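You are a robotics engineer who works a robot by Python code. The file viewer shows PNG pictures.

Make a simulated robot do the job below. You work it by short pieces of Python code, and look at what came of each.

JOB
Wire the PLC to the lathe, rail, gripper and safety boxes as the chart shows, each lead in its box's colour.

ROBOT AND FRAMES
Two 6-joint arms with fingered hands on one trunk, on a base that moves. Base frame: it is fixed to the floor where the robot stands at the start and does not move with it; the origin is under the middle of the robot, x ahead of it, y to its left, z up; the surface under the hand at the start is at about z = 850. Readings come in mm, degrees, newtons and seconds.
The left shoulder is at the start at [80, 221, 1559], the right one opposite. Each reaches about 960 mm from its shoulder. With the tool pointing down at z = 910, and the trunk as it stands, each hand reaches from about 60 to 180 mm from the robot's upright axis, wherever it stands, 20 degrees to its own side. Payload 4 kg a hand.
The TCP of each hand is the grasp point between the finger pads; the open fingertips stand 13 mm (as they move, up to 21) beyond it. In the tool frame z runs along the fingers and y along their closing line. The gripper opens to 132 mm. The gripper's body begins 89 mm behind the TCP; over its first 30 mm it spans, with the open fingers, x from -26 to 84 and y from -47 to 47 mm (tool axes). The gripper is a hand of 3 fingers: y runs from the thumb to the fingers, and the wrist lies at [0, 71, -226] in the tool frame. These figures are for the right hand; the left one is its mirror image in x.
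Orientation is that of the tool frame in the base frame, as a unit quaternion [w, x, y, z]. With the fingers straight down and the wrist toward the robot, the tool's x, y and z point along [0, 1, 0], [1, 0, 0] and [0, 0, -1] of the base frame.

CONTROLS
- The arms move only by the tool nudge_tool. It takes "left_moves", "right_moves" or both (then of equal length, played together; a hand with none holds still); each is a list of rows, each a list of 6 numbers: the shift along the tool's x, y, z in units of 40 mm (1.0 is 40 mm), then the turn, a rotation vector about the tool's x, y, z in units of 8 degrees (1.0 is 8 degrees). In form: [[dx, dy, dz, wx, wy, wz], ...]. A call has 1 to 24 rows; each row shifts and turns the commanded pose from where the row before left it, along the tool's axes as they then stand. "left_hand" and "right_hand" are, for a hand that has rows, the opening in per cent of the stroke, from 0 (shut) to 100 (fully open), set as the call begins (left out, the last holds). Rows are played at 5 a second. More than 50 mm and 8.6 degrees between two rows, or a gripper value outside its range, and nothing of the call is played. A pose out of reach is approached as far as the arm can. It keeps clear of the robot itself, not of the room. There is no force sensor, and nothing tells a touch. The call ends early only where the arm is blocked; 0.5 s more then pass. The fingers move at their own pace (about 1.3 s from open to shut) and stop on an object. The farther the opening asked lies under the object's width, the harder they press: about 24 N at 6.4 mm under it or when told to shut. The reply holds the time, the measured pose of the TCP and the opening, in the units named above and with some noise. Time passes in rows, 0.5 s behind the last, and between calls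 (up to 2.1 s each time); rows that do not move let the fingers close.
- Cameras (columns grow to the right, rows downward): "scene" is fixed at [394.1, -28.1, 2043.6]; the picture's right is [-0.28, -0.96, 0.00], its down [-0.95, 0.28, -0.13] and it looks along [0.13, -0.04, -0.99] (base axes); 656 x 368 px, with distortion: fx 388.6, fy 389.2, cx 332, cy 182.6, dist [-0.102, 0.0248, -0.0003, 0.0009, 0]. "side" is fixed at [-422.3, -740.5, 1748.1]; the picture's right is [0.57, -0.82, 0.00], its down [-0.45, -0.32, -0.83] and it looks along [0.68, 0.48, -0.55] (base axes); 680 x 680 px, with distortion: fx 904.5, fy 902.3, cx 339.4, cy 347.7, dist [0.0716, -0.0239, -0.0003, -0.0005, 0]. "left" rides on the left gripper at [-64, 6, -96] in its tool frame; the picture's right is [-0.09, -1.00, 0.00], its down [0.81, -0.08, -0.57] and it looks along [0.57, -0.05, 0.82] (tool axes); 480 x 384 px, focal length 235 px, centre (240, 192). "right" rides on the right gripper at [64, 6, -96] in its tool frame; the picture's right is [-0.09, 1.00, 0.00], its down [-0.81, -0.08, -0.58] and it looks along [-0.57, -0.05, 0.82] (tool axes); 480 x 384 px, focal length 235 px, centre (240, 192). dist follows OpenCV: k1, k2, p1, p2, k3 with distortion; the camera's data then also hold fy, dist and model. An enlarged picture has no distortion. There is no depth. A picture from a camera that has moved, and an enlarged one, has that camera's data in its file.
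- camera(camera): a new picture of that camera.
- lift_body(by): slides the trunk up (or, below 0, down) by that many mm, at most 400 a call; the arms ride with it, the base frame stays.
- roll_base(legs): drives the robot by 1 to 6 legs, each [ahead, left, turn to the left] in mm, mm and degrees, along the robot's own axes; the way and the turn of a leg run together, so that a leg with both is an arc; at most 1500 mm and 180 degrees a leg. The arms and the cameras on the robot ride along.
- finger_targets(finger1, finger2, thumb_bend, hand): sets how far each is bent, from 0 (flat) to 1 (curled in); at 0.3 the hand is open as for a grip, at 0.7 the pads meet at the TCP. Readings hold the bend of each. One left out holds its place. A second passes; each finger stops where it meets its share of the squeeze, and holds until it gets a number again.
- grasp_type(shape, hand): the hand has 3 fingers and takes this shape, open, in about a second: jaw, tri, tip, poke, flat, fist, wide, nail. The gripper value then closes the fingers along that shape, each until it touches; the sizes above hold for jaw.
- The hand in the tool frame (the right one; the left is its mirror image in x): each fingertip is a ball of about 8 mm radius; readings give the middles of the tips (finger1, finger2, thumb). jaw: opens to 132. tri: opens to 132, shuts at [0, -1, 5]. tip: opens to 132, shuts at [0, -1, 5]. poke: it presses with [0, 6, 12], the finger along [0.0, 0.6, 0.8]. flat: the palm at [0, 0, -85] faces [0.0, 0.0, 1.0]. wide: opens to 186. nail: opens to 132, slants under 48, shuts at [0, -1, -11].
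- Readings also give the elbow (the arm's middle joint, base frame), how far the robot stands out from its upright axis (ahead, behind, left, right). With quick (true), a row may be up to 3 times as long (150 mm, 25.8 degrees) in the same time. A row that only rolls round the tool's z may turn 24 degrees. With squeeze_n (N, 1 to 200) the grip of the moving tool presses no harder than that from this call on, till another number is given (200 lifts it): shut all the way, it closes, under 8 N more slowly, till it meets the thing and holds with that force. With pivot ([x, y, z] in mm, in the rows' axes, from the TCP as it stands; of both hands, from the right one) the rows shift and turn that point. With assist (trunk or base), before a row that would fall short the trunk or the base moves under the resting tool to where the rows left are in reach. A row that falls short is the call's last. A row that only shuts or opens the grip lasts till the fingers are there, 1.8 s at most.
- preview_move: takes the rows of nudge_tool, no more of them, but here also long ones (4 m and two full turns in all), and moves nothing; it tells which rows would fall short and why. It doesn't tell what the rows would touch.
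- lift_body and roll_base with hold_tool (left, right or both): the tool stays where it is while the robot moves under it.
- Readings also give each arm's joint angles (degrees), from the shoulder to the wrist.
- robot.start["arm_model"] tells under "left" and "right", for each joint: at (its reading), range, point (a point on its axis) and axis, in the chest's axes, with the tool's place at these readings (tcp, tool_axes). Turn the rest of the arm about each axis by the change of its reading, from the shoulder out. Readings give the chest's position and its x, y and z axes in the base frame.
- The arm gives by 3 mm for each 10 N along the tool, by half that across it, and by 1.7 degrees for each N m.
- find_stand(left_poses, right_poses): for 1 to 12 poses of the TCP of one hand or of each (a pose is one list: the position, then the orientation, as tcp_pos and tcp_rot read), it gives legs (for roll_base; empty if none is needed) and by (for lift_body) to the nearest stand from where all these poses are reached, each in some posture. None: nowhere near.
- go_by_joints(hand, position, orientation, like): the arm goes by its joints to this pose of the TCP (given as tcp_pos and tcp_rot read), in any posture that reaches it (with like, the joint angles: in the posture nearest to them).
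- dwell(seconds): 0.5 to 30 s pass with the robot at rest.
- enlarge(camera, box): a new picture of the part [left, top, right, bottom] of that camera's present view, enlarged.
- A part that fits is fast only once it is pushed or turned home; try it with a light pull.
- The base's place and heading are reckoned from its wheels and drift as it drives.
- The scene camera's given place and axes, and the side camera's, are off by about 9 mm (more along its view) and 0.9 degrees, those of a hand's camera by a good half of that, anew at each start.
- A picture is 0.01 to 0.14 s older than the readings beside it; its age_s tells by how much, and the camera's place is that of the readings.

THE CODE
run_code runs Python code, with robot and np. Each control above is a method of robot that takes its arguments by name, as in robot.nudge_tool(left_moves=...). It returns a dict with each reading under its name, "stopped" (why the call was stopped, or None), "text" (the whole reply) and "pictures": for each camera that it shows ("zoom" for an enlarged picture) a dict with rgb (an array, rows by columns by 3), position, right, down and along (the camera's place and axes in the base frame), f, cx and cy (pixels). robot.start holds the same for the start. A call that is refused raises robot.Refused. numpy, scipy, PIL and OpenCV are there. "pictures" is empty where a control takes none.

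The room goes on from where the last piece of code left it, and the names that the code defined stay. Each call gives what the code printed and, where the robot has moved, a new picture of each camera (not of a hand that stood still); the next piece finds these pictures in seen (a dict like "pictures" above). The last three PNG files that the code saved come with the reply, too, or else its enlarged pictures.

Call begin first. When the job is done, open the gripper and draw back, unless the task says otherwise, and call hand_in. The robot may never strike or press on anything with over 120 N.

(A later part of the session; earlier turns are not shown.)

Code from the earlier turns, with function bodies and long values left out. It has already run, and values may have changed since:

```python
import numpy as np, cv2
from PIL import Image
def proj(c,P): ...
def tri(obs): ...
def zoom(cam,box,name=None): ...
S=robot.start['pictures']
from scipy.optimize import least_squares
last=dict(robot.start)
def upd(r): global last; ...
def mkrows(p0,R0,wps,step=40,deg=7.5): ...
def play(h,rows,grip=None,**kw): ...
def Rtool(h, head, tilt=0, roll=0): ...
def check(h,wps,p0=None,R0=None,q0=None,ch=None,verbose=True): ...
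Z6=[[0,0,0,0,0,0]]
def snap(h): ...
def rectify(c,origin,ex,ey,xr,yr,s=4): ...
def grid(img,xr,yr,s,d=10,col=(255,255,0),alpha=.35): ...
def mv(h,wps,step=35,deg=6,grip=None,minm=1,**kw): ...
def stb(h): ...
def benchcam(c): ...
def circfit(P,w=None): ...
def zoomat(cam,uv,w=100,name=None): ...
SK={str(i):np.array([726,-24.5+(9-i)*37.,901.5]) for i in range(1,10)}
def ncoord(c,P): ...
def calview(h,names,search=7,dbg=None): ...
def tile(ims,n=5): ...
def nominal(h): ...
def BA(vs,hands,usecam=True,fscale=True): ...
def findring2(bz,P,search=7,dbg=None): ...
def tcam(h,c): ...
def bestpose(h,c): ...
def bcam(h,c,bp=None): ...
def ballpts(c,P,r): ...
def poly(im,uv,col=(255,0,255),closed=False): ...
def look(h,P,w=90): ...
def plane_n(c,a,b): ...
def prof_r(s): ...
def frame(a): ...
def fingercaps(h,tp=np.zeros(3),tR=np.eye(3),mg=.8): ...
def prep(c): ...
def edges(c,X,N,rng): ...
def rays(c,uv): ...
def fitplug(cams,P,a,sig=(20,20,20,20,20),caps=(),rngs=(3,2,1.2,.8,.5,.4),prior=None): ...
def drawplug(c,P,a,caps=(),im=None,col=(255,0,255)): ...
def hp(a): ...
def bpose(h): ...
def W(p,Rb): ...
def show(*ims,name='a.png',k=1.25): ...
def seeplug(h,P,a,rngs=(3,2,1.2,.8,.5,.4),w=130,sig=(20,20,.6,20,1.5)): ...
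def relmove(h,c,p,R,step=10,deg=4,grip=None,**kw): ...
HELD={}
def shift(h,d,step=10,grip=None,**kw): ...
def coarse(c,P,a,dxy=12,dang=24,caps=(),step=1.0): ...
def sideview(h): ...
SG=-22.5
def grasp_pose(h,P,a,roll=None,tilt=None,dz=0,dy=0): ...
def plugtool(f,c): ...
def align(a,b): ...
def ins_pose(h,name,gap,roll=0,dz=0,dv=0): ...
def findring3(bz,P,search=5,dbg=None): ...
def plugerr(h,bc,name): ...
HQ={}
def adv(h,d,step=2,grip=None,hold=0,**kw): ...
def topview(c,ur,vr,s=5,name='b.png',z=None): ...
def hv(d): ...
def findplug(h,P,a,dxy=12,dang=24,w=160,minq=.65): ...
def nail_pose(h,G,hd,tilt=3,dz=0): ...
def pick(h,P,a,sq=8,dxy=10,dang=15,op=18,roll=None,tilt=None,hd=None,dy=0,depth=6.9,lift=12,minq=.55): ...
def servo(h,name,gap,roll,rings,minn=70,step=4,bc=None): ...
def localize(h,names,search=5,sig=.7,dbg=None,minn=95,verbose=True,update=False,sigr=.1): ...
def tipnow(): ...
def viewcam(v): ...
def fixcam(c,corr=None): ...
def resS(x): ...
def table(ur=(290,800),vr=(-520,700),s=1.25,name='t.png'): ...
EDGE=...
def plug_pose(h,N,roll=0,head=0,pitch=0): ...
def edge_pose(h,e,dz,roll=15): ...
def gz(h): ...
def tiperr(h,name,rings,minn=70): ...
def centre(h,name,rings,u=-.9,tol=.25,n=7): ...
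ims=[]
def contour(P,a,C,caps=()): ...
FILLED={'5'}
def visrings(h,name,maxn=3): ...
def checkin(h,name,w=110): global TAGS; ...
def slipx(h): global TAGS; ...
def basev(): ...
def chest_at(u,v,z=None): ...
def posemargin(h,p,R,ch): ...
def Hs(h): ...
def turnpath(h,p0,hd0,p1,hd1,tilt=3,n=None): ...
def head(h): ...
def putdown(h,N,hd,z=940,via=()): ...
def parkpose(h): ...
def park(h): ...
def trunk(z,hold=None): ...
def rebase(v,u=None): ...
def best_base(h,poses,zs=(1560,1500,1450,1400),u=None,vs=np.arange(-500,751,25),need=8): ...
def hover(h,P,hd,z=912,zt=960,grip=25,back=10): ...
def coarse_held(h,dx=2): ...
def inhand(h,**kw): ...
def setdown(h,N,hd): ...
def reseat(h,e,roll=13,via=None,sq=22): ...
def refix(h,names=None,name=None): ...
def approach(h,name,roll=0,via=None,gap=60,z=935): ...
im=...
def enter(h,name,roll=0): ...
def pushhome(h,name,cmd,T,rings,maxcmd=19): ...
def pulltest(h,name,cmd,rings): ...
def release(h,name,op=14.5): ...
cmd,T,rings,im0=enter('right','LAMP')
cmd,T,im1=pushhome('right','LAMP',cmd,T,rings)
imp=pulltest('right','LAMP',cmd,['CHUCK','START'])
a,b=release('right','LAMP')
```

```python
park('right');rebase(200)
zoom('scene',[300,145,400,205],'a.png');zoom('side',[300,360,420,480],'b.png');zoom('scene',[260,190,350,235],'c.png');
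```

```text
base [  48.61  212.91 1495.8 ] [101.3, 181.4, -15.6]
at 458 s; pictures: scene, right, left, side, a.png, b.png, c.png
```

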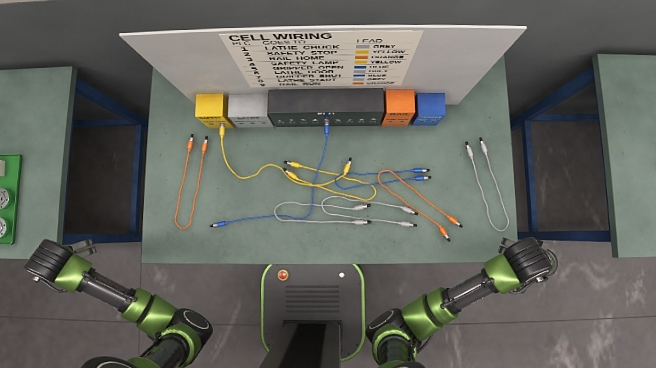

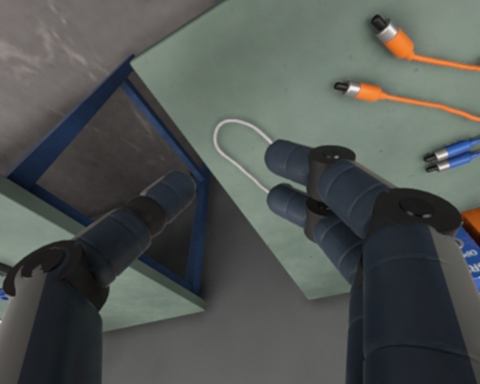

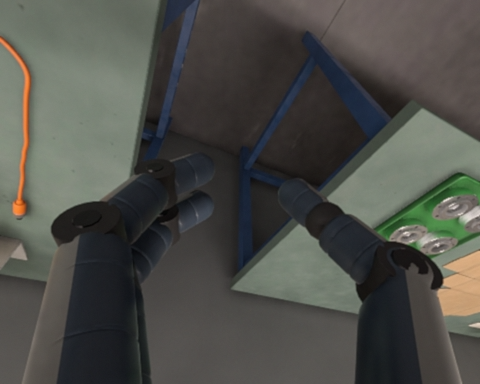

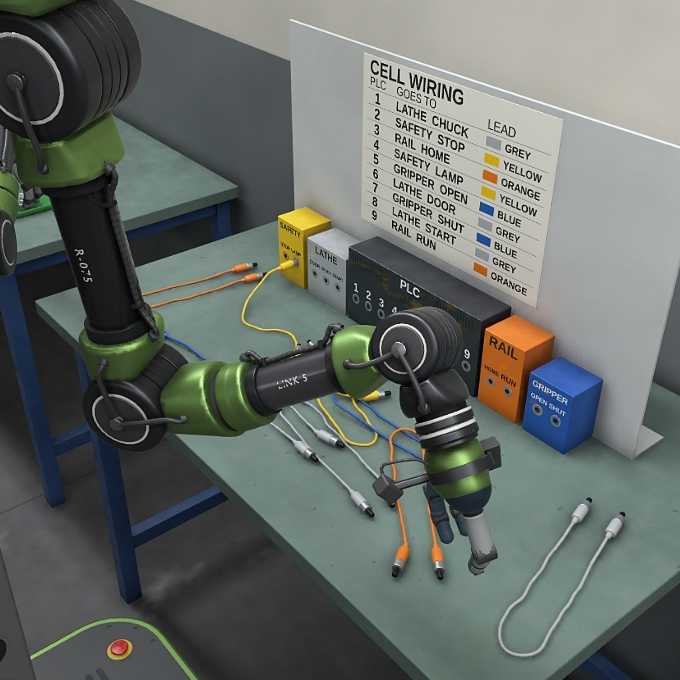

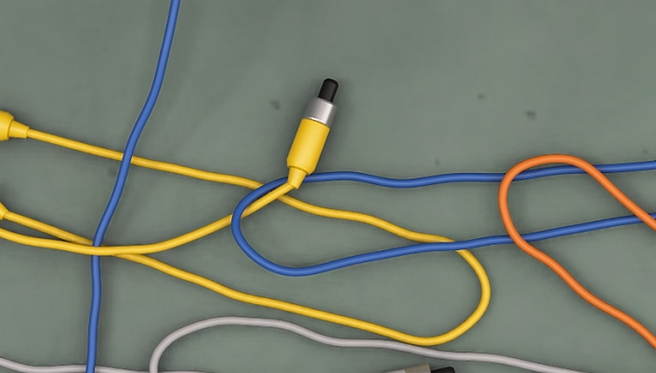

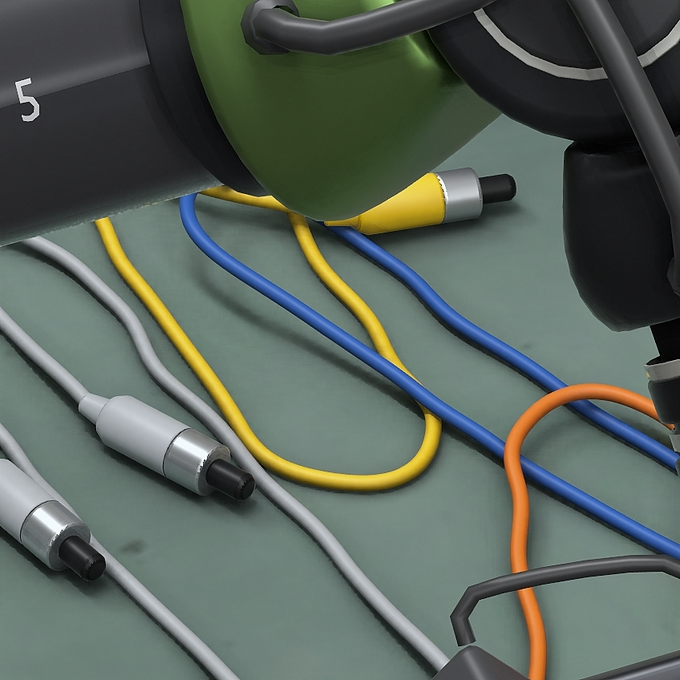

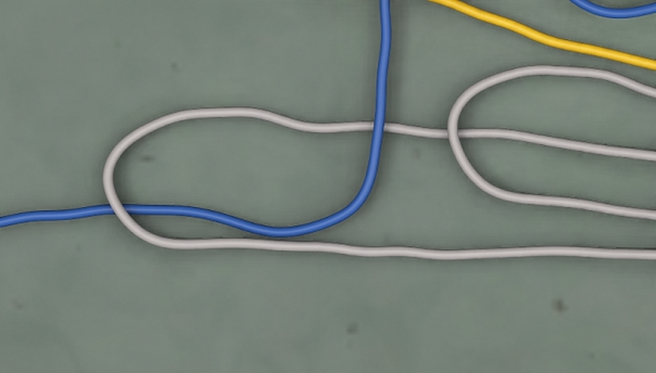

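```python
mv('right',[W([520,-150,990],Rtool('right',0,3)),W([600,20,935],Rtool('right',0,10))],grip=60)
refix('right',['6','7','8'])
mv('right',[W([560,60,915],Rtool('right',0,3))]);va=look('right',[545,65,860],200)
mv('right',[W([545,50,910],Rtool('right',-50,3))]);vb=look('right',[545,65,860],200)
ur,vr=(490,630),(-10,130);xr=(-vr[1],-vr[0])
ims=[grid(rectify(c,[0,0,852],[0,-1,0],[1,0,0],xr,ur,5),xr,ur,5,alpha=.25) for c in(va,vb)];Image.fromarray(np.hstack(ims)).save('a.png')
print(va['position'],vb['position'])
```

```text
rings {'6': (9.57, 158), '7': (9.56, 158), '8': (9.55, 158)} d [ 0.62 -6.83 -0.05  0.07 -0.    0.01] chi 0.62
  frame -15.76 [ 2.5  -2.52  0.05]
right worst margin (-13.4, 5, array([ 540.6 , -102.39,  910.  ])) jump 4.6 end q [ -14.27   15.57    0.     78.8   -23.53 -128.35  -33.57]
Traceback (most recent call last):
  File "code76", line 5, in <module>
    mv('right',[W([545,50,910],Rtool('right',-50,3))]);vb=look('right',[545,65,860],200)
    ~~^^^^^^^^^^^^^^^^^^^^^^^^^^^^^^^^^^^^^^^^^^^^^^^^
  File "code11", line 8, in mv
    if m<minm: check(h,wps);raise Exception('margin')
                            ^^^^^^^^^^^^^^^^^^^^^^^^^
Exception: margin
at 464 s; pictures: scene, right, side, 1200_zoom.png, 1201_zoom.png, 1206_zoom.png
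```

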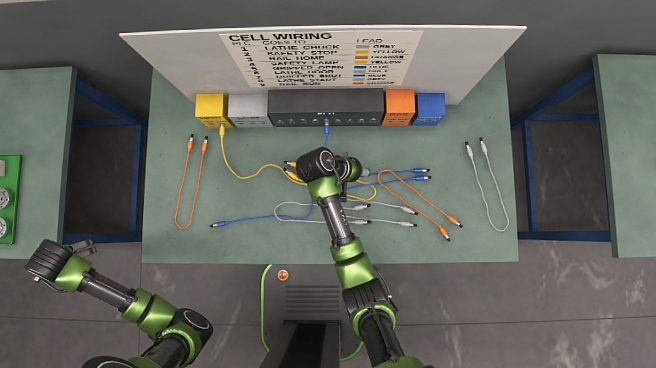

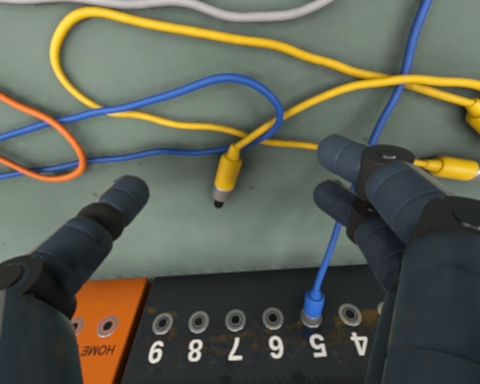

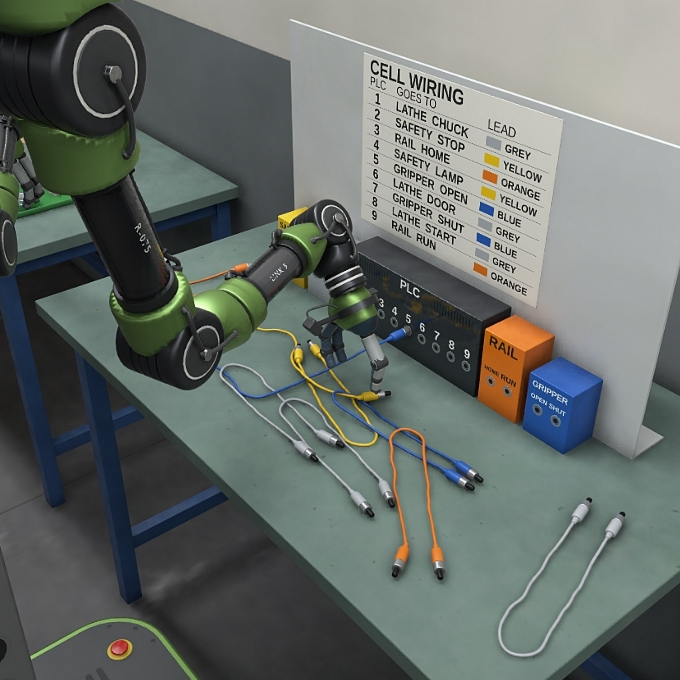

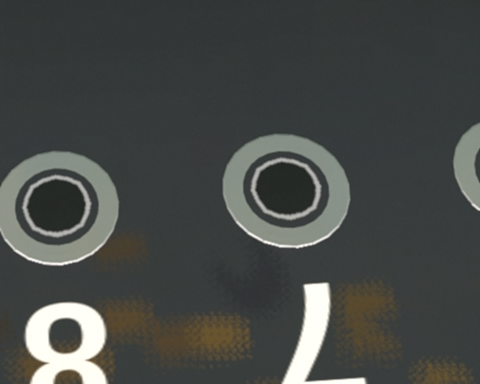

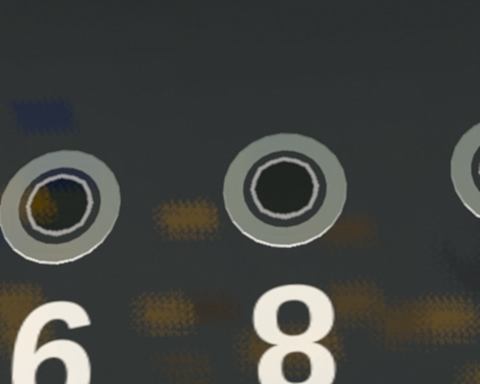

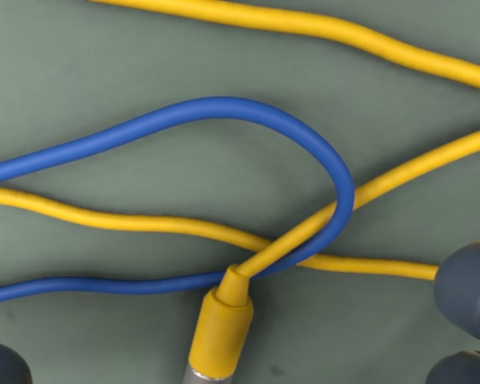

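```python
mv('right',[W([505,30,915],Rtool('right',15,3))]);vb=look('right',[545,65,860],200)
def colmask(im,col):
    hsv=cv2.cvtColor(im,cv2.COLOR_RGB2HSV).astype(int);H,S_,V=hsv[...,0],hsv[...,1],hsv[...,2]
    return {'blue':(H>100)&(H<120)&(S_>140)&(V>60),'yellow':(H>18)&(H<32)&(S_>150)&(V>90),'orange':(H>4)&(H<17)&(S_>150)&(V>90),'grey':(S_<35)&(V>140)}[col]
ur,vr=(490,630),(-10,130);xr=(-vr[1],-vr[0]);ims=[]
for z in(856,862,868,874):
    m=[colmask(rectify(c,[0,0,z],[0,-1,0],[1,0,0],xr,ur,3.5),'blue') for c in(va,vb)]
    ims.append(grid(np.dstack([m[0],m[1],m[1]]).astype(np.uint8)*255,xr,ur,3.5,alpha=.25))
Image.fromarray(tile(ims,2)).save('a.png')
```

```text
at 465 s; pictures: scene, right, side, a.png
```

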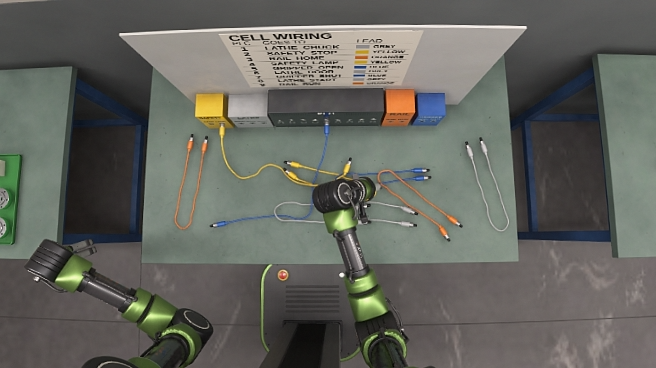

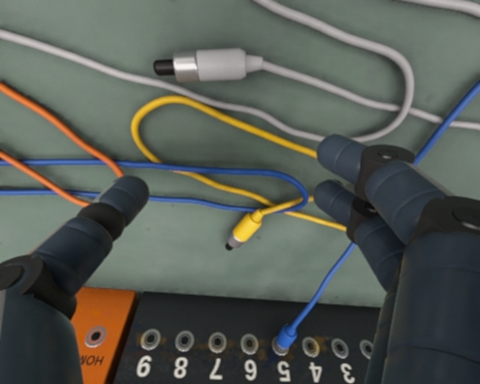

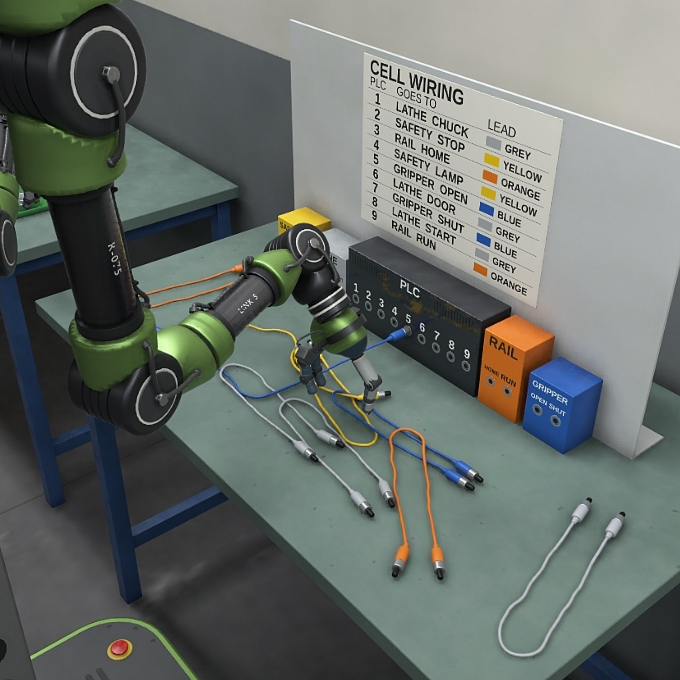

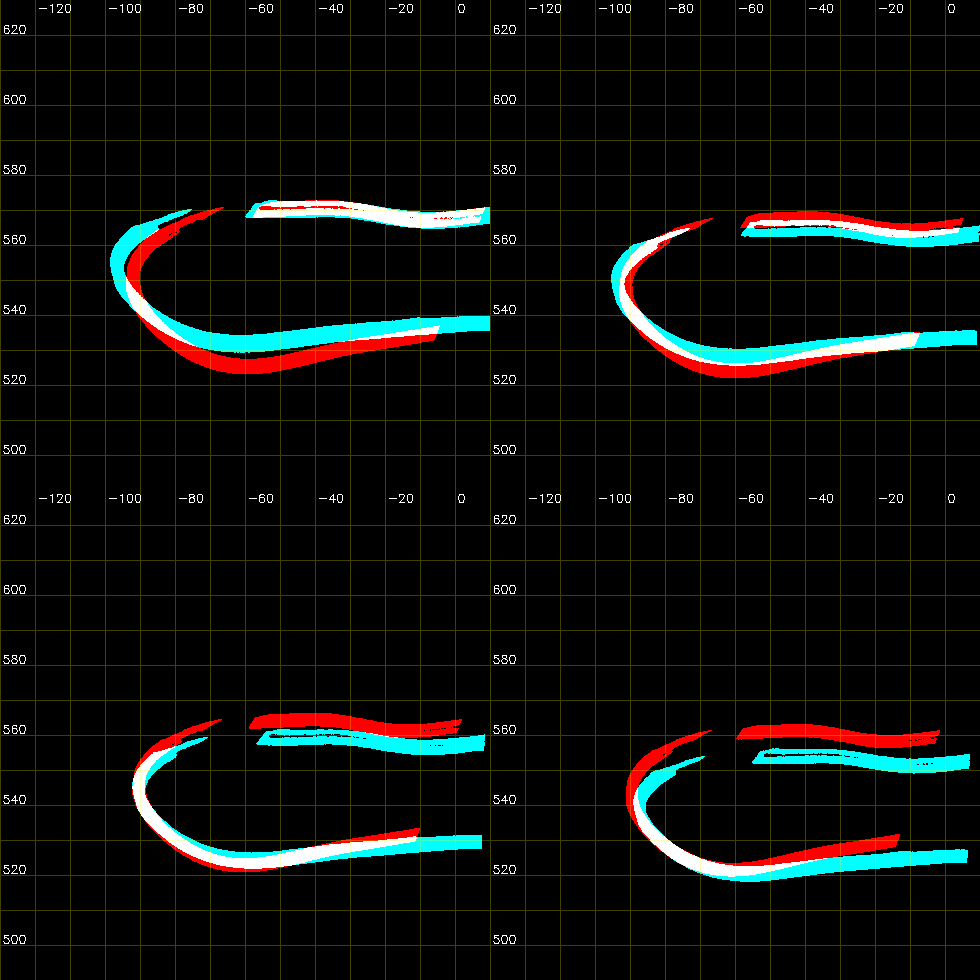

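```python
trunk(1575,hold='right');stb('right')
G=np.array([526.5,77,864.5]);R=Rtool('right',55,0);gp=G-R@np.array([0,0,4.6])
mv('right',[W(gp+[0,0,40],R)],grip=20)
c=look('right',[526,77,871],130);topview(c,(490,570),(35,120),6,name='b.png',z=871)
relmove('right',c,gp,R,step=8)
c=look('right',[526,77,871],150);im=c['rgb'];stb('right')
upd(robot.nudge_tool(right_moves=Z6*6,right_hand=0,squeeze_n=8));print(last['right_fingertips'])
adv('right',[0,0,25],step=6)
show(im,look('right',bpose('right')[0],150)['rgb'])
```

```text
right bench [505.97  30.35 913.2 ] x [-0.96 -0.26 -0.06] z [ 0.05  0.02 -1.  ] q [-17.8, -2.2, 0.0, 89.3, -40.0, -87.2, -83.7] w 79.0
right bench [525.04  78.02 869.1 ] x [-0.57 -0.82  0.  ] z [ 0.  0. -1.] q [-21.6, -0.5, 0.0, 79.8, -38.1, -60.8, -109.5] w 26.0
[[12.0, 2.8, 5.9], [-12.0, 3.0, 6.8], [-0.2, -7.1, 4.9]]
at 476 s; pictures: scene, right, left, side, b.png, a.png
```

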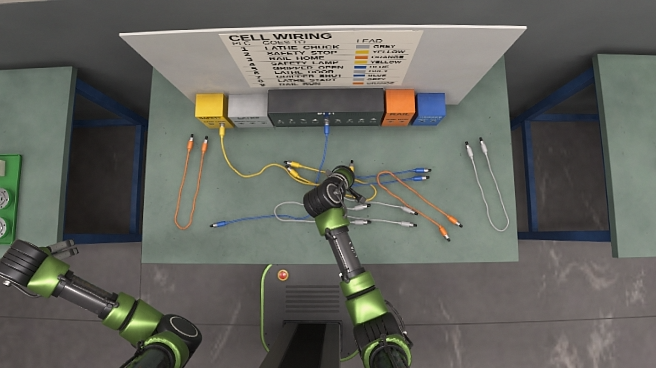

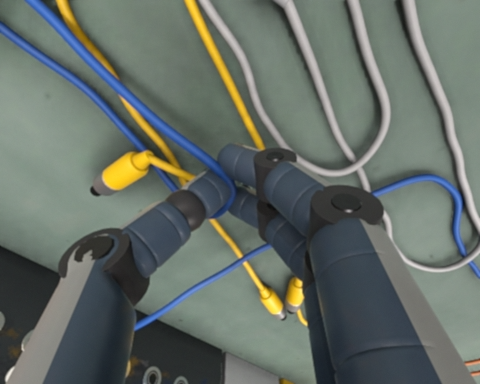

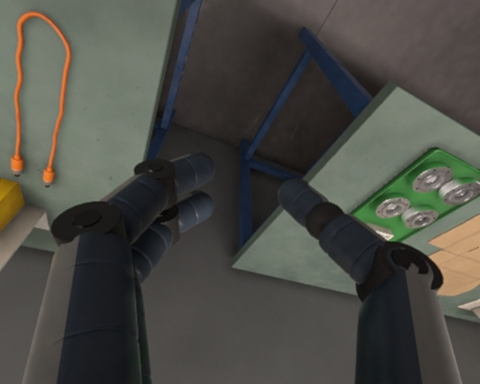

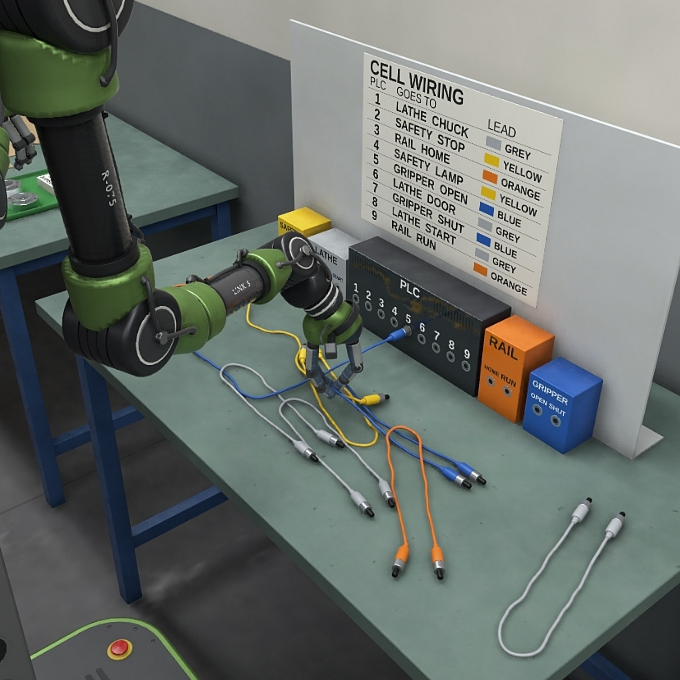

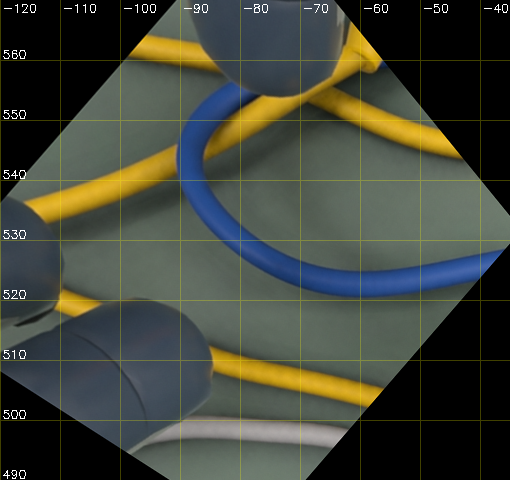

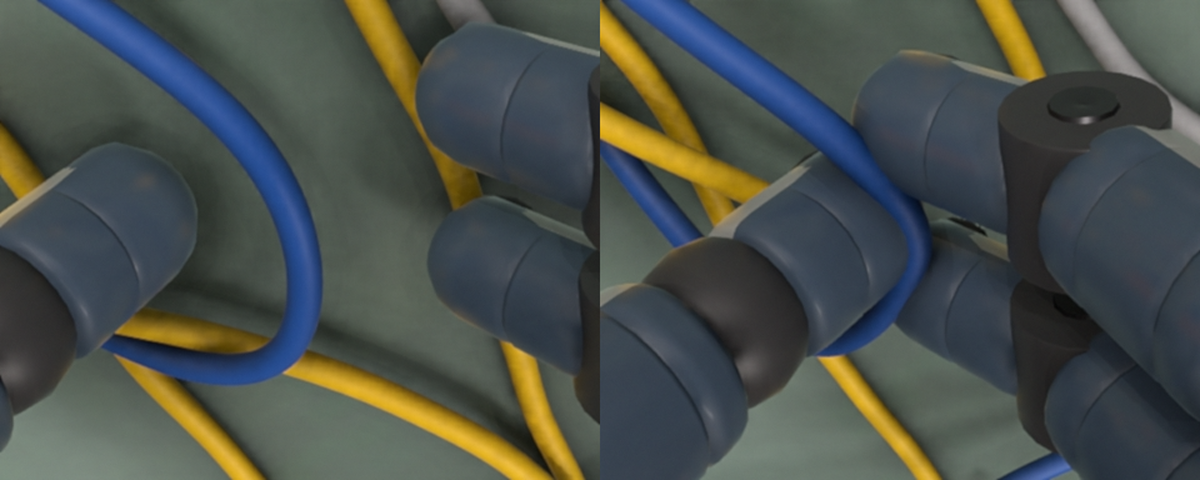

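```python
mv('right',[W([590,72,900],Rtool('right',50,0)),W([655,45,905],Rtool('right',40,0)),W([660,-10,925],Rtool('right',40,0))],step=8,deg=4)
upd(robot.dwell(seconds=1));table(ur=(400,750),vr=(-300,320),s=2);zoom('side',[300,330,480,510],'b.png');
```

```text
at 484 s; pictures: scene, right, side, t.png, b.png
```

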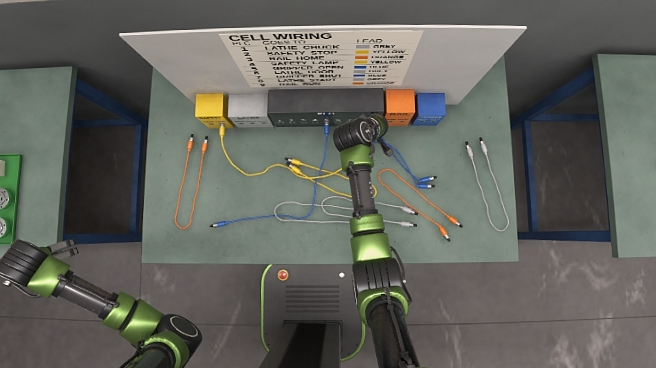

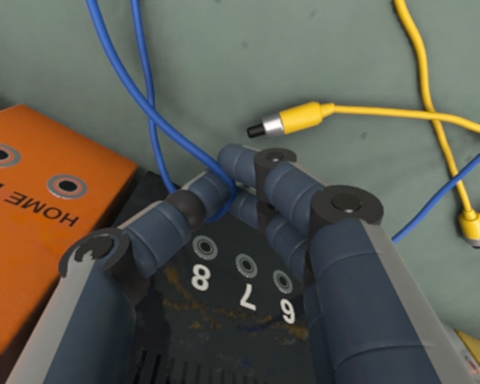

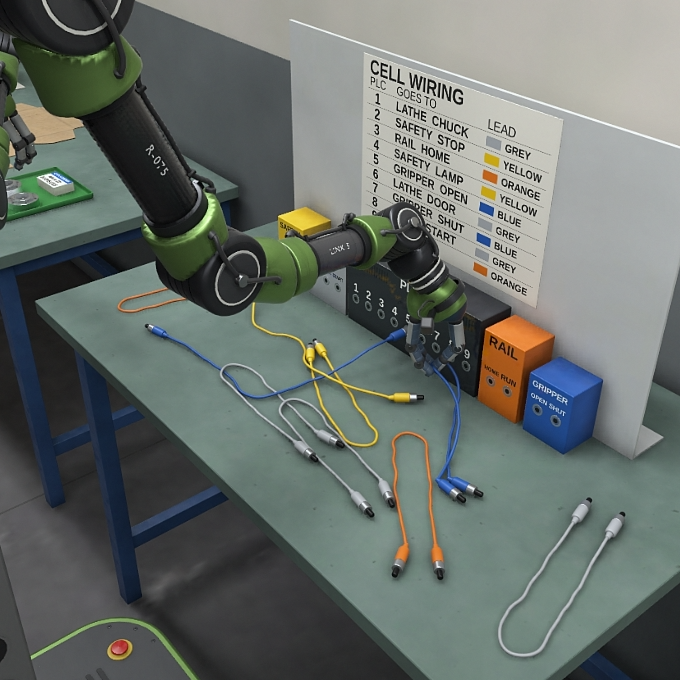

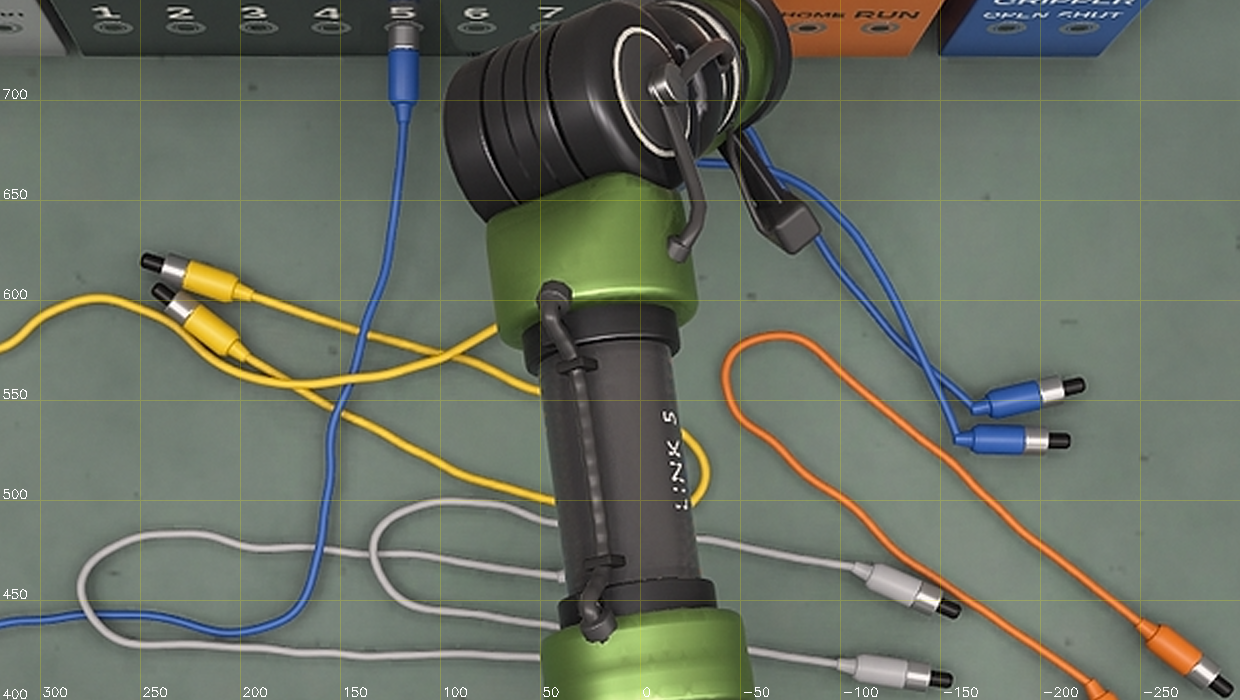

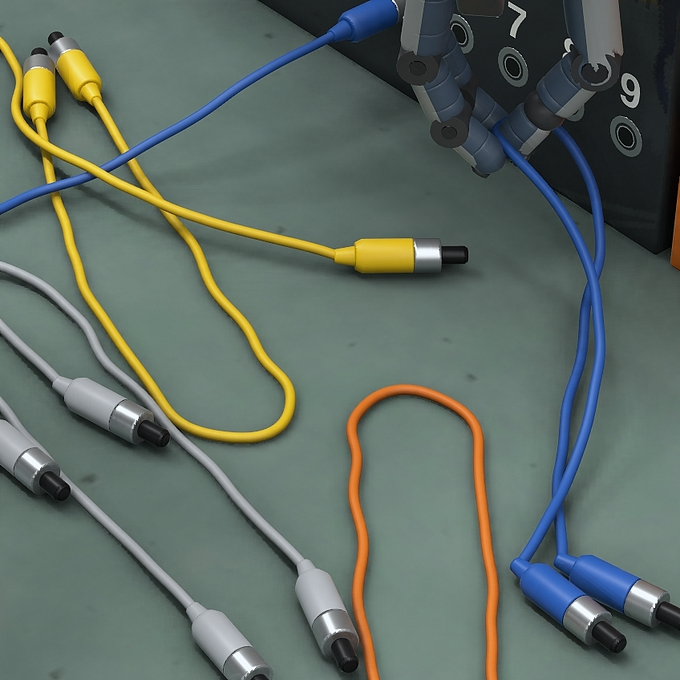

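```python
wp=[W([620,-90,1000],Rtool('right',45,0)),W([570,-170,1110],Rtool('right',50,0)),W([550,-195,1200],Rtool('right',50,0))]
check('right',wp);mv('right',wp,step=15,deg=4);upd(robot.dwell(seconds=1.5))
zoom('side',[380,230,640,560],'b.png');
```

```text
right worst margin (6.6, 6, array([ 478.89, -339.54, 1200.  ])) jump 4.7 end q [  19.83   12.86    0.    121.04  -12.92  -95.68 -165.4 ]
at 492 s; pictures: scene, right, side, b.png
```

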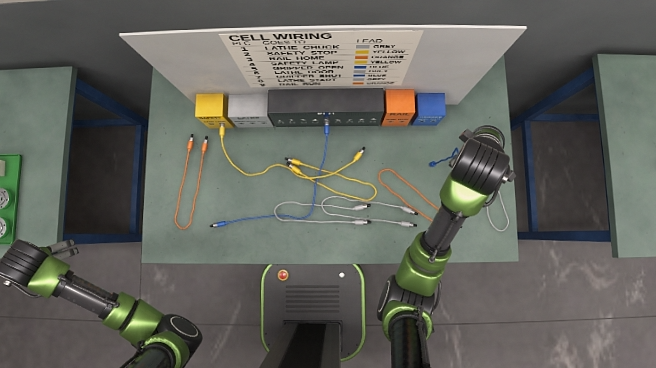

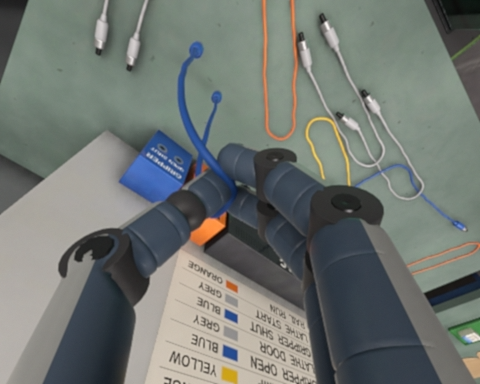

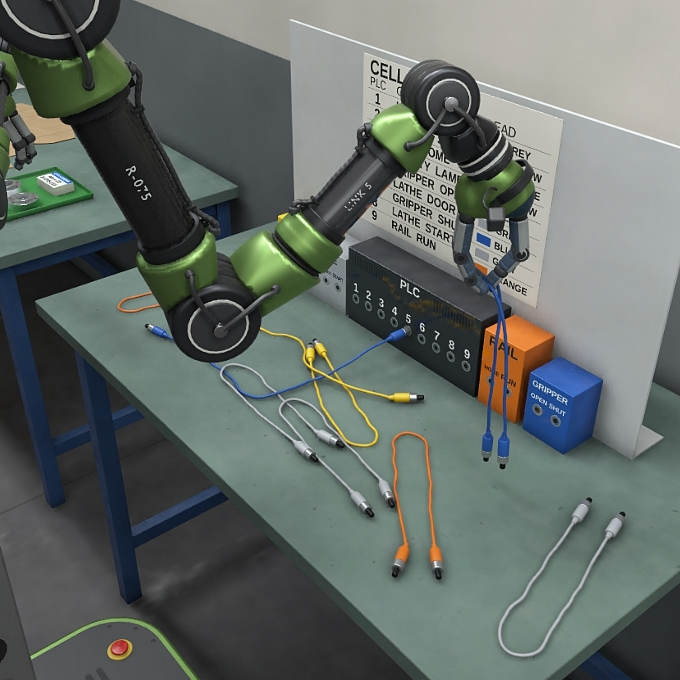

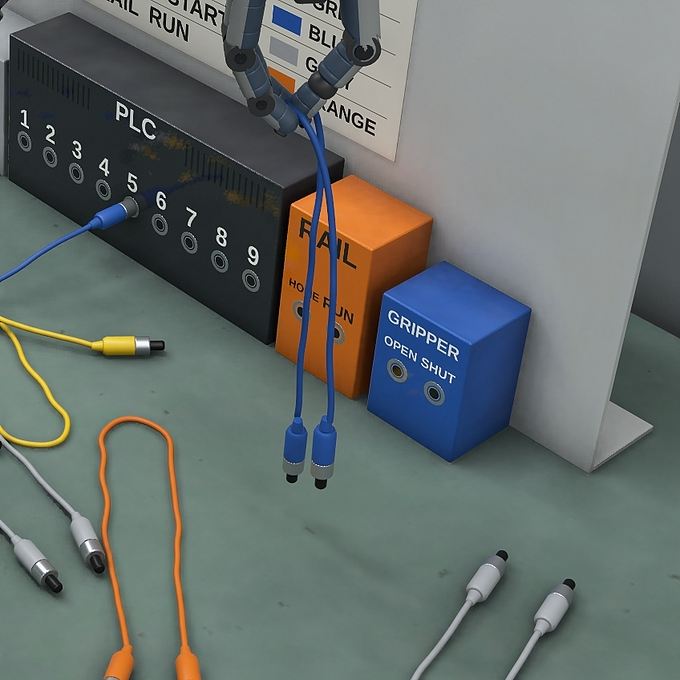

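```python
zs=zoom('side',[380,230,640,560])
obsD=[(zs,(24,141),SK['1']),(zs,(50,157),SK['2']),(zs,(76,173),SK['3']),(zs,(104,189.5),SK['4']),(zs,(160,224),SK['6']),(zs,(190,242),SK['7']),(zs,(220,261),SK['8']),(zs,(251,280),SK['9']),
(zs,(397,371),SK['OPEN']),(zs,(435,394),SK['SHUT']),(zs,(465,337),(723.6,-231,958.5)),(zs,(532,309),(793.6,-231,958.5)),(zs,(450,462),(723.6,-231,850)),
(S['side'],(286,256),SK['STOP']),(S['side'],(315,274),SK['DOOR']),(S['side'],(36,300),(297,700,850))]
def resD(x): return np.r_[np.concatenate([(proj(fixcam(c,x),P)-uv)/(1.5 if c is zs else 3) for c,uv,P in obsD]),x[:3]/9,x[3:]/.7]
s=least_squares(resD,np.zeros(6));SD=s.x;print(SD,np.round(s.fun[:-6]*1.5,1))
c=bcam('right',snap('right'));sd=fixcam(zs,SD)
for a,b in[((196,48),(324,445)),((216,96),(295,440)),((196,48),(295,440)),((216,96),(324,445))]: print(tri([(c,a),(sd,b)]))
```

```text
[  0.63 -12.12  -6.03   0.01   0.05   0.16] [ 0.4  0.2 -0.1 -0.2  0.2 -0.  -0.7  0.  -0.2  0.1 -0.6  0.2 -0.2 -0.2  0.1 -0.  -0.1 -1.7 -1.3 -2.2  4.4  6.1 -0.6 -2.2 -1.4 -0.3 -0.2 -0.2 -0.1 -0.3  0.7
  0.8]
(array([ 550.36, -253.34,  970.93]), [1.88, 1.88])
(array([ 586.87, -198.51,  920.85]), [0.99, 0.99])
(array([ 542.88, -246.81,  975.67]), [10.93, 10.93])
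(array([ 594.48, -205.36,  917.24]), [8.85, 8.85])
at 495 s; pictures: 1240_zoom.png
```

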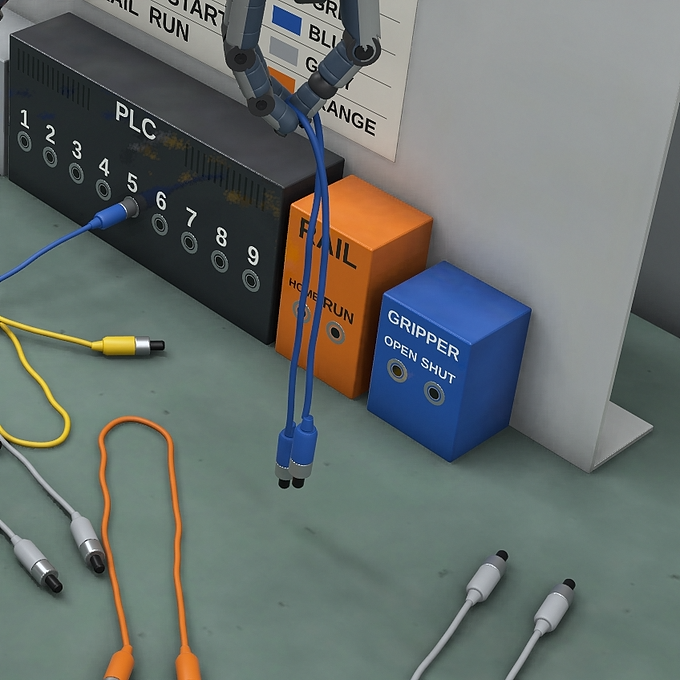

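```python
wp=[W([578,-262,1178],Rtool('right',12,10))];check('right',wp);mv('right',wp,step=8,deg=3);upd(robot.dwell(seconds=4))
c=bcam('right',snap('right'));zs=zoom('side',[420,260,680,590],'b.png')
wp=[W([578,-255,1150],Rtool('right',10,10)),W([585,-205,1095],Rtool('right',10,8)),W([600,-130,1010],Rtool('right',10,5)),W([615,-60,930],Rtool('right',10,3)),W([620,-45,895],Rtool('right',10,3))]
mv('right',wp,step=9,deg=3);upd(robot.dwell(seconds=1));table(ur=(400,750),vr=(-450,170),s=2)
```

```text
right worst margin (11.0, 6, array([ 478.94, -347.9 , 1197.07])) jump 4.2 end q [  24.69   16.68    0.    110.33  -25.96  -93.75 -132.47]
at 516 s; pictures: scene, right, side, b.png, t.png
```

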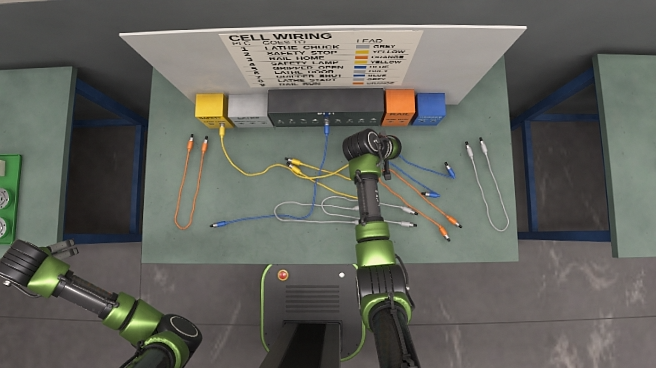

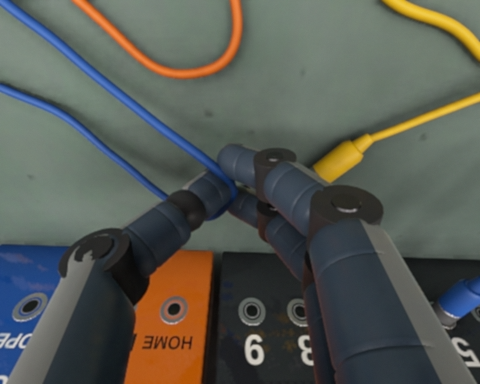

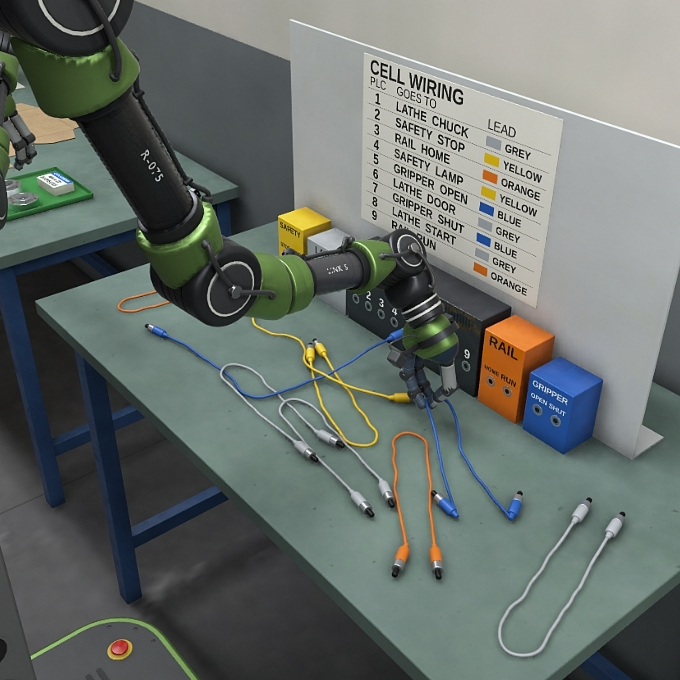

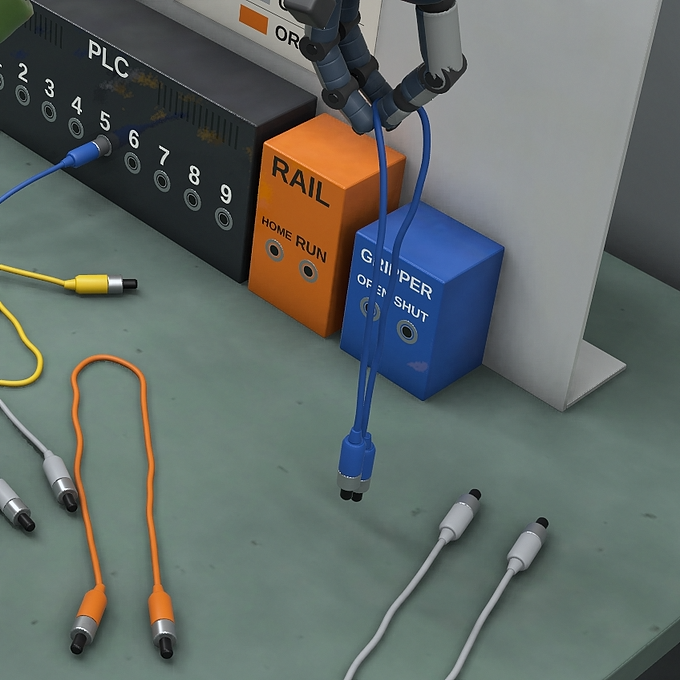

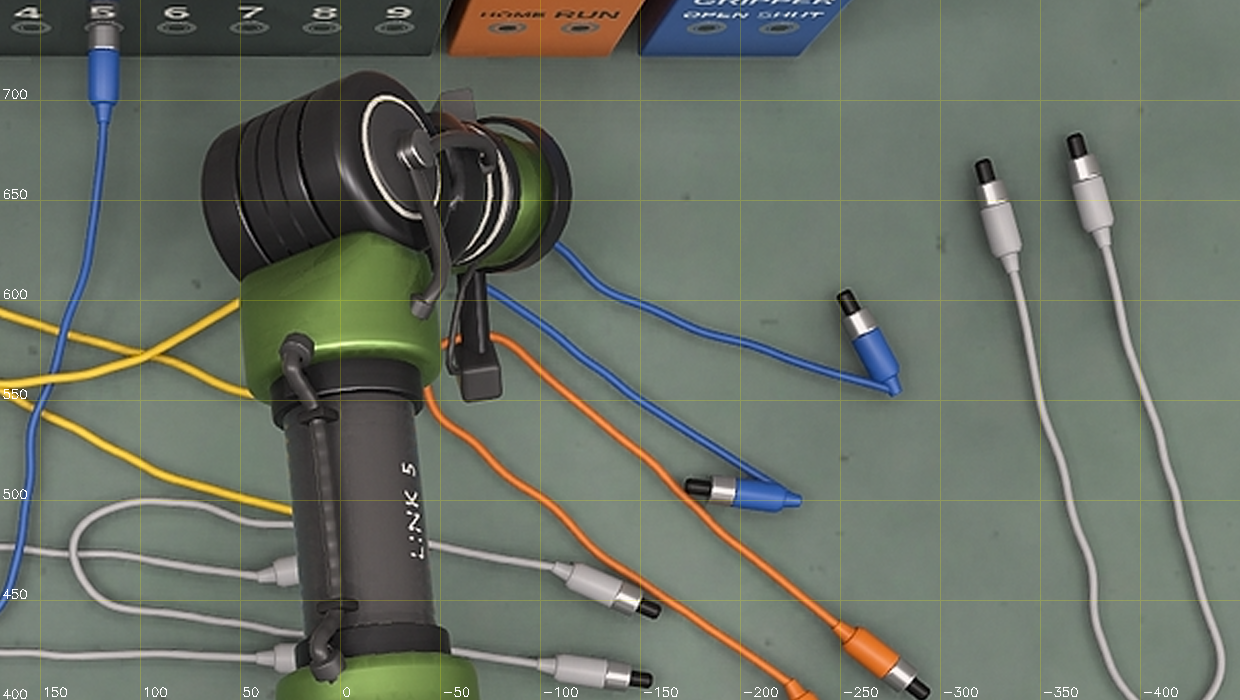

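```python
mv('right',[W([622,-45,870],Rtool('right',10,3))],step=8)
upd(robot.nudge_tool(right_moves=Z6*4,right_hand=25));adv('right',[0,0,50],step=8);im=look('right',[620,-45,860],240)['rgb'];show(im)
mv('right',[W([560,-130,990],Rtool('right',0,3))]);park('right');table()
```

```text
at 525 s; pictures: scene, right, side, a.png, t.png
```

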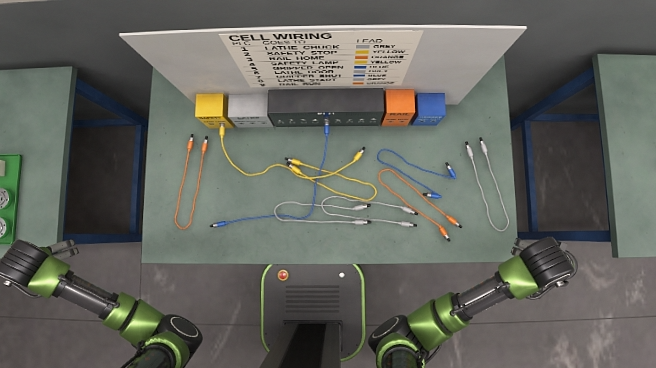

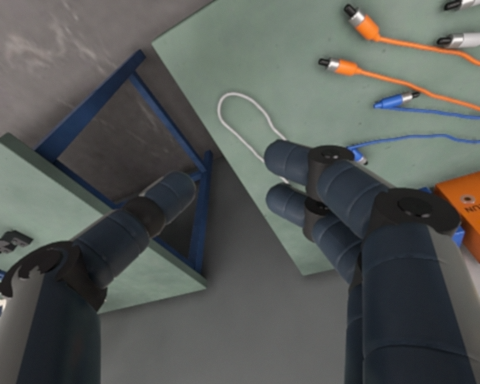

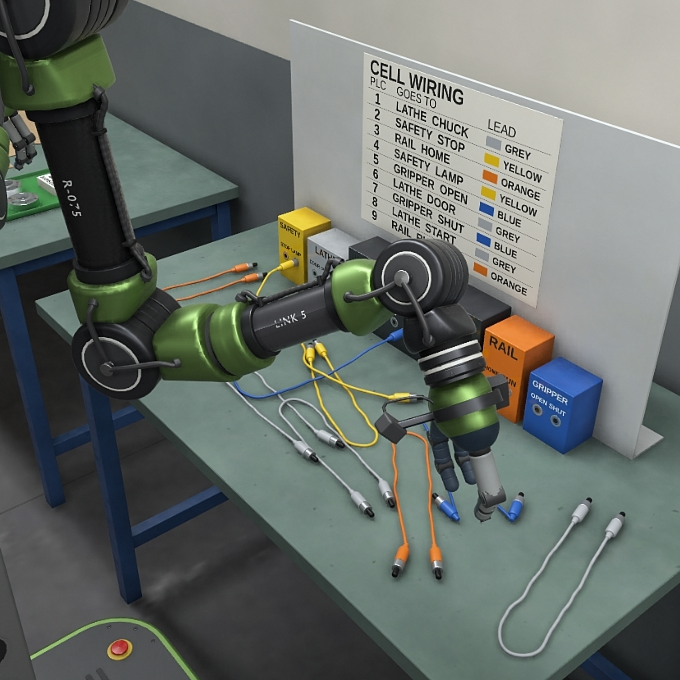

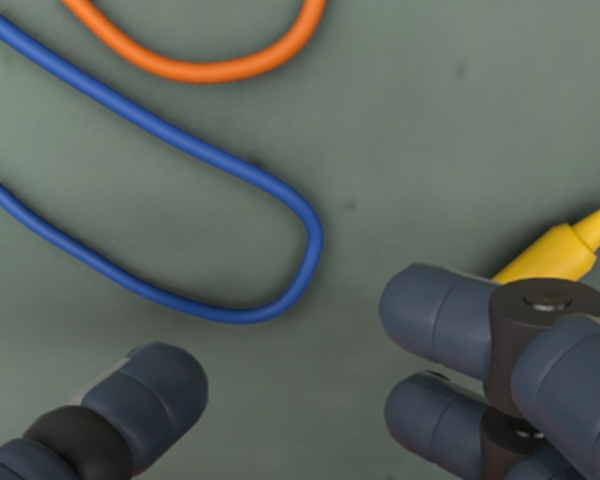

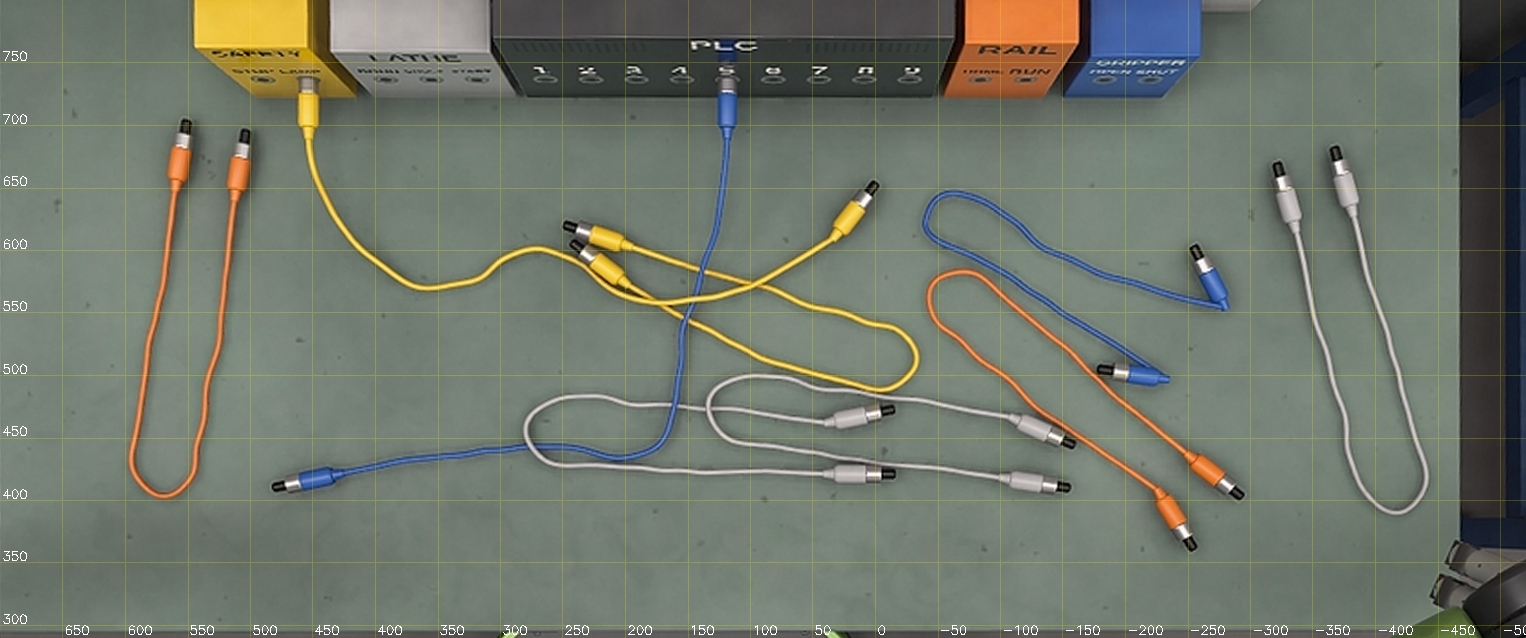

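```python
def pickposes(h,P,hd,z=900):
    G=np.array([P[0],P[1],0])+SG*hv(hd);return [([G[0],G[1],864.5],Rtool(h,hd,3)),([G[0],G[1],z],Rtool(h,hd,3))]
def edgeposes(h,e):
    v,z,sg=EDGE[e];return [([733,v,z+12],Rtool(h,0,3,-13*sg)),([660,v,z+32],Rtool(h,0,3,-13*sg))]
def sockposes(h,n,roll=0): return [([705,SK[n][1],907],Rtool(h,0,4,roll)),([640,SK[n][1],945],Rtool(h,0,4,roll))]
ps=pickposes('right',[645,7],-40)+edgeposes('right','PLCL')+sockposes('right','4',-12)
best_base('right',ps,zs=(1580,1540,1500),u=120,need=5)
```

```text
z 1580 best v 500 margin 10.7 ok [(450, 525)]
  z 1540 best v 575 margin 13.8 ok [(500, 575)]
  z 1500 best v 625 margin 14.8 ok [(525, 650)]
at 525 s; pictures: none, as the robot has not moved
```

```python
for u in(120,50):
    print('u',u,'pick');best_base('right',pickposes('right',[645,7],-40),zs=(1580,1540,1500),u=u,need=5)
    print('edge+sock');best_base('right',edgeposes('right','PLCL')+sockposes('right','4',-12),zs=(1580,1540,1500),u=u,need=5)
```

```text
u 120 pick
  z 1580 best v 425 margin 21.4 ok [(100, 525)]
  z 1540 best v 525 margin 24.3 ok [(300, 575)]
  z 1500 best v 600 margin 23.5 ok [(375, 650)]
edge+sock
  z 1580 best v 625 margin 21.1 ok [(450, 700)]
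  z 1540 best v 700 margin 25.1 ok [(500, 750)]
  z 1500 best v 750 margin 26.7 ok [(525, 750)]
u 50 pick
  z 1580 best v -500 margin -99 ok []
  z 1540 best v 350 margin 14.6 ok [(175, 425)]
  z 1500 best v 475 margin 18.2 ok [(325, 525)]
edge+sock
  z 1580 best v -500 margin -99 ok []
  z 1540 best v 500 margin 11.2 ok [(400, 575)]
  z 1500 best v 625 margin 17.6 ok [(475, 675)]
at 525 s; pictures: none, as the robot has not moved
```

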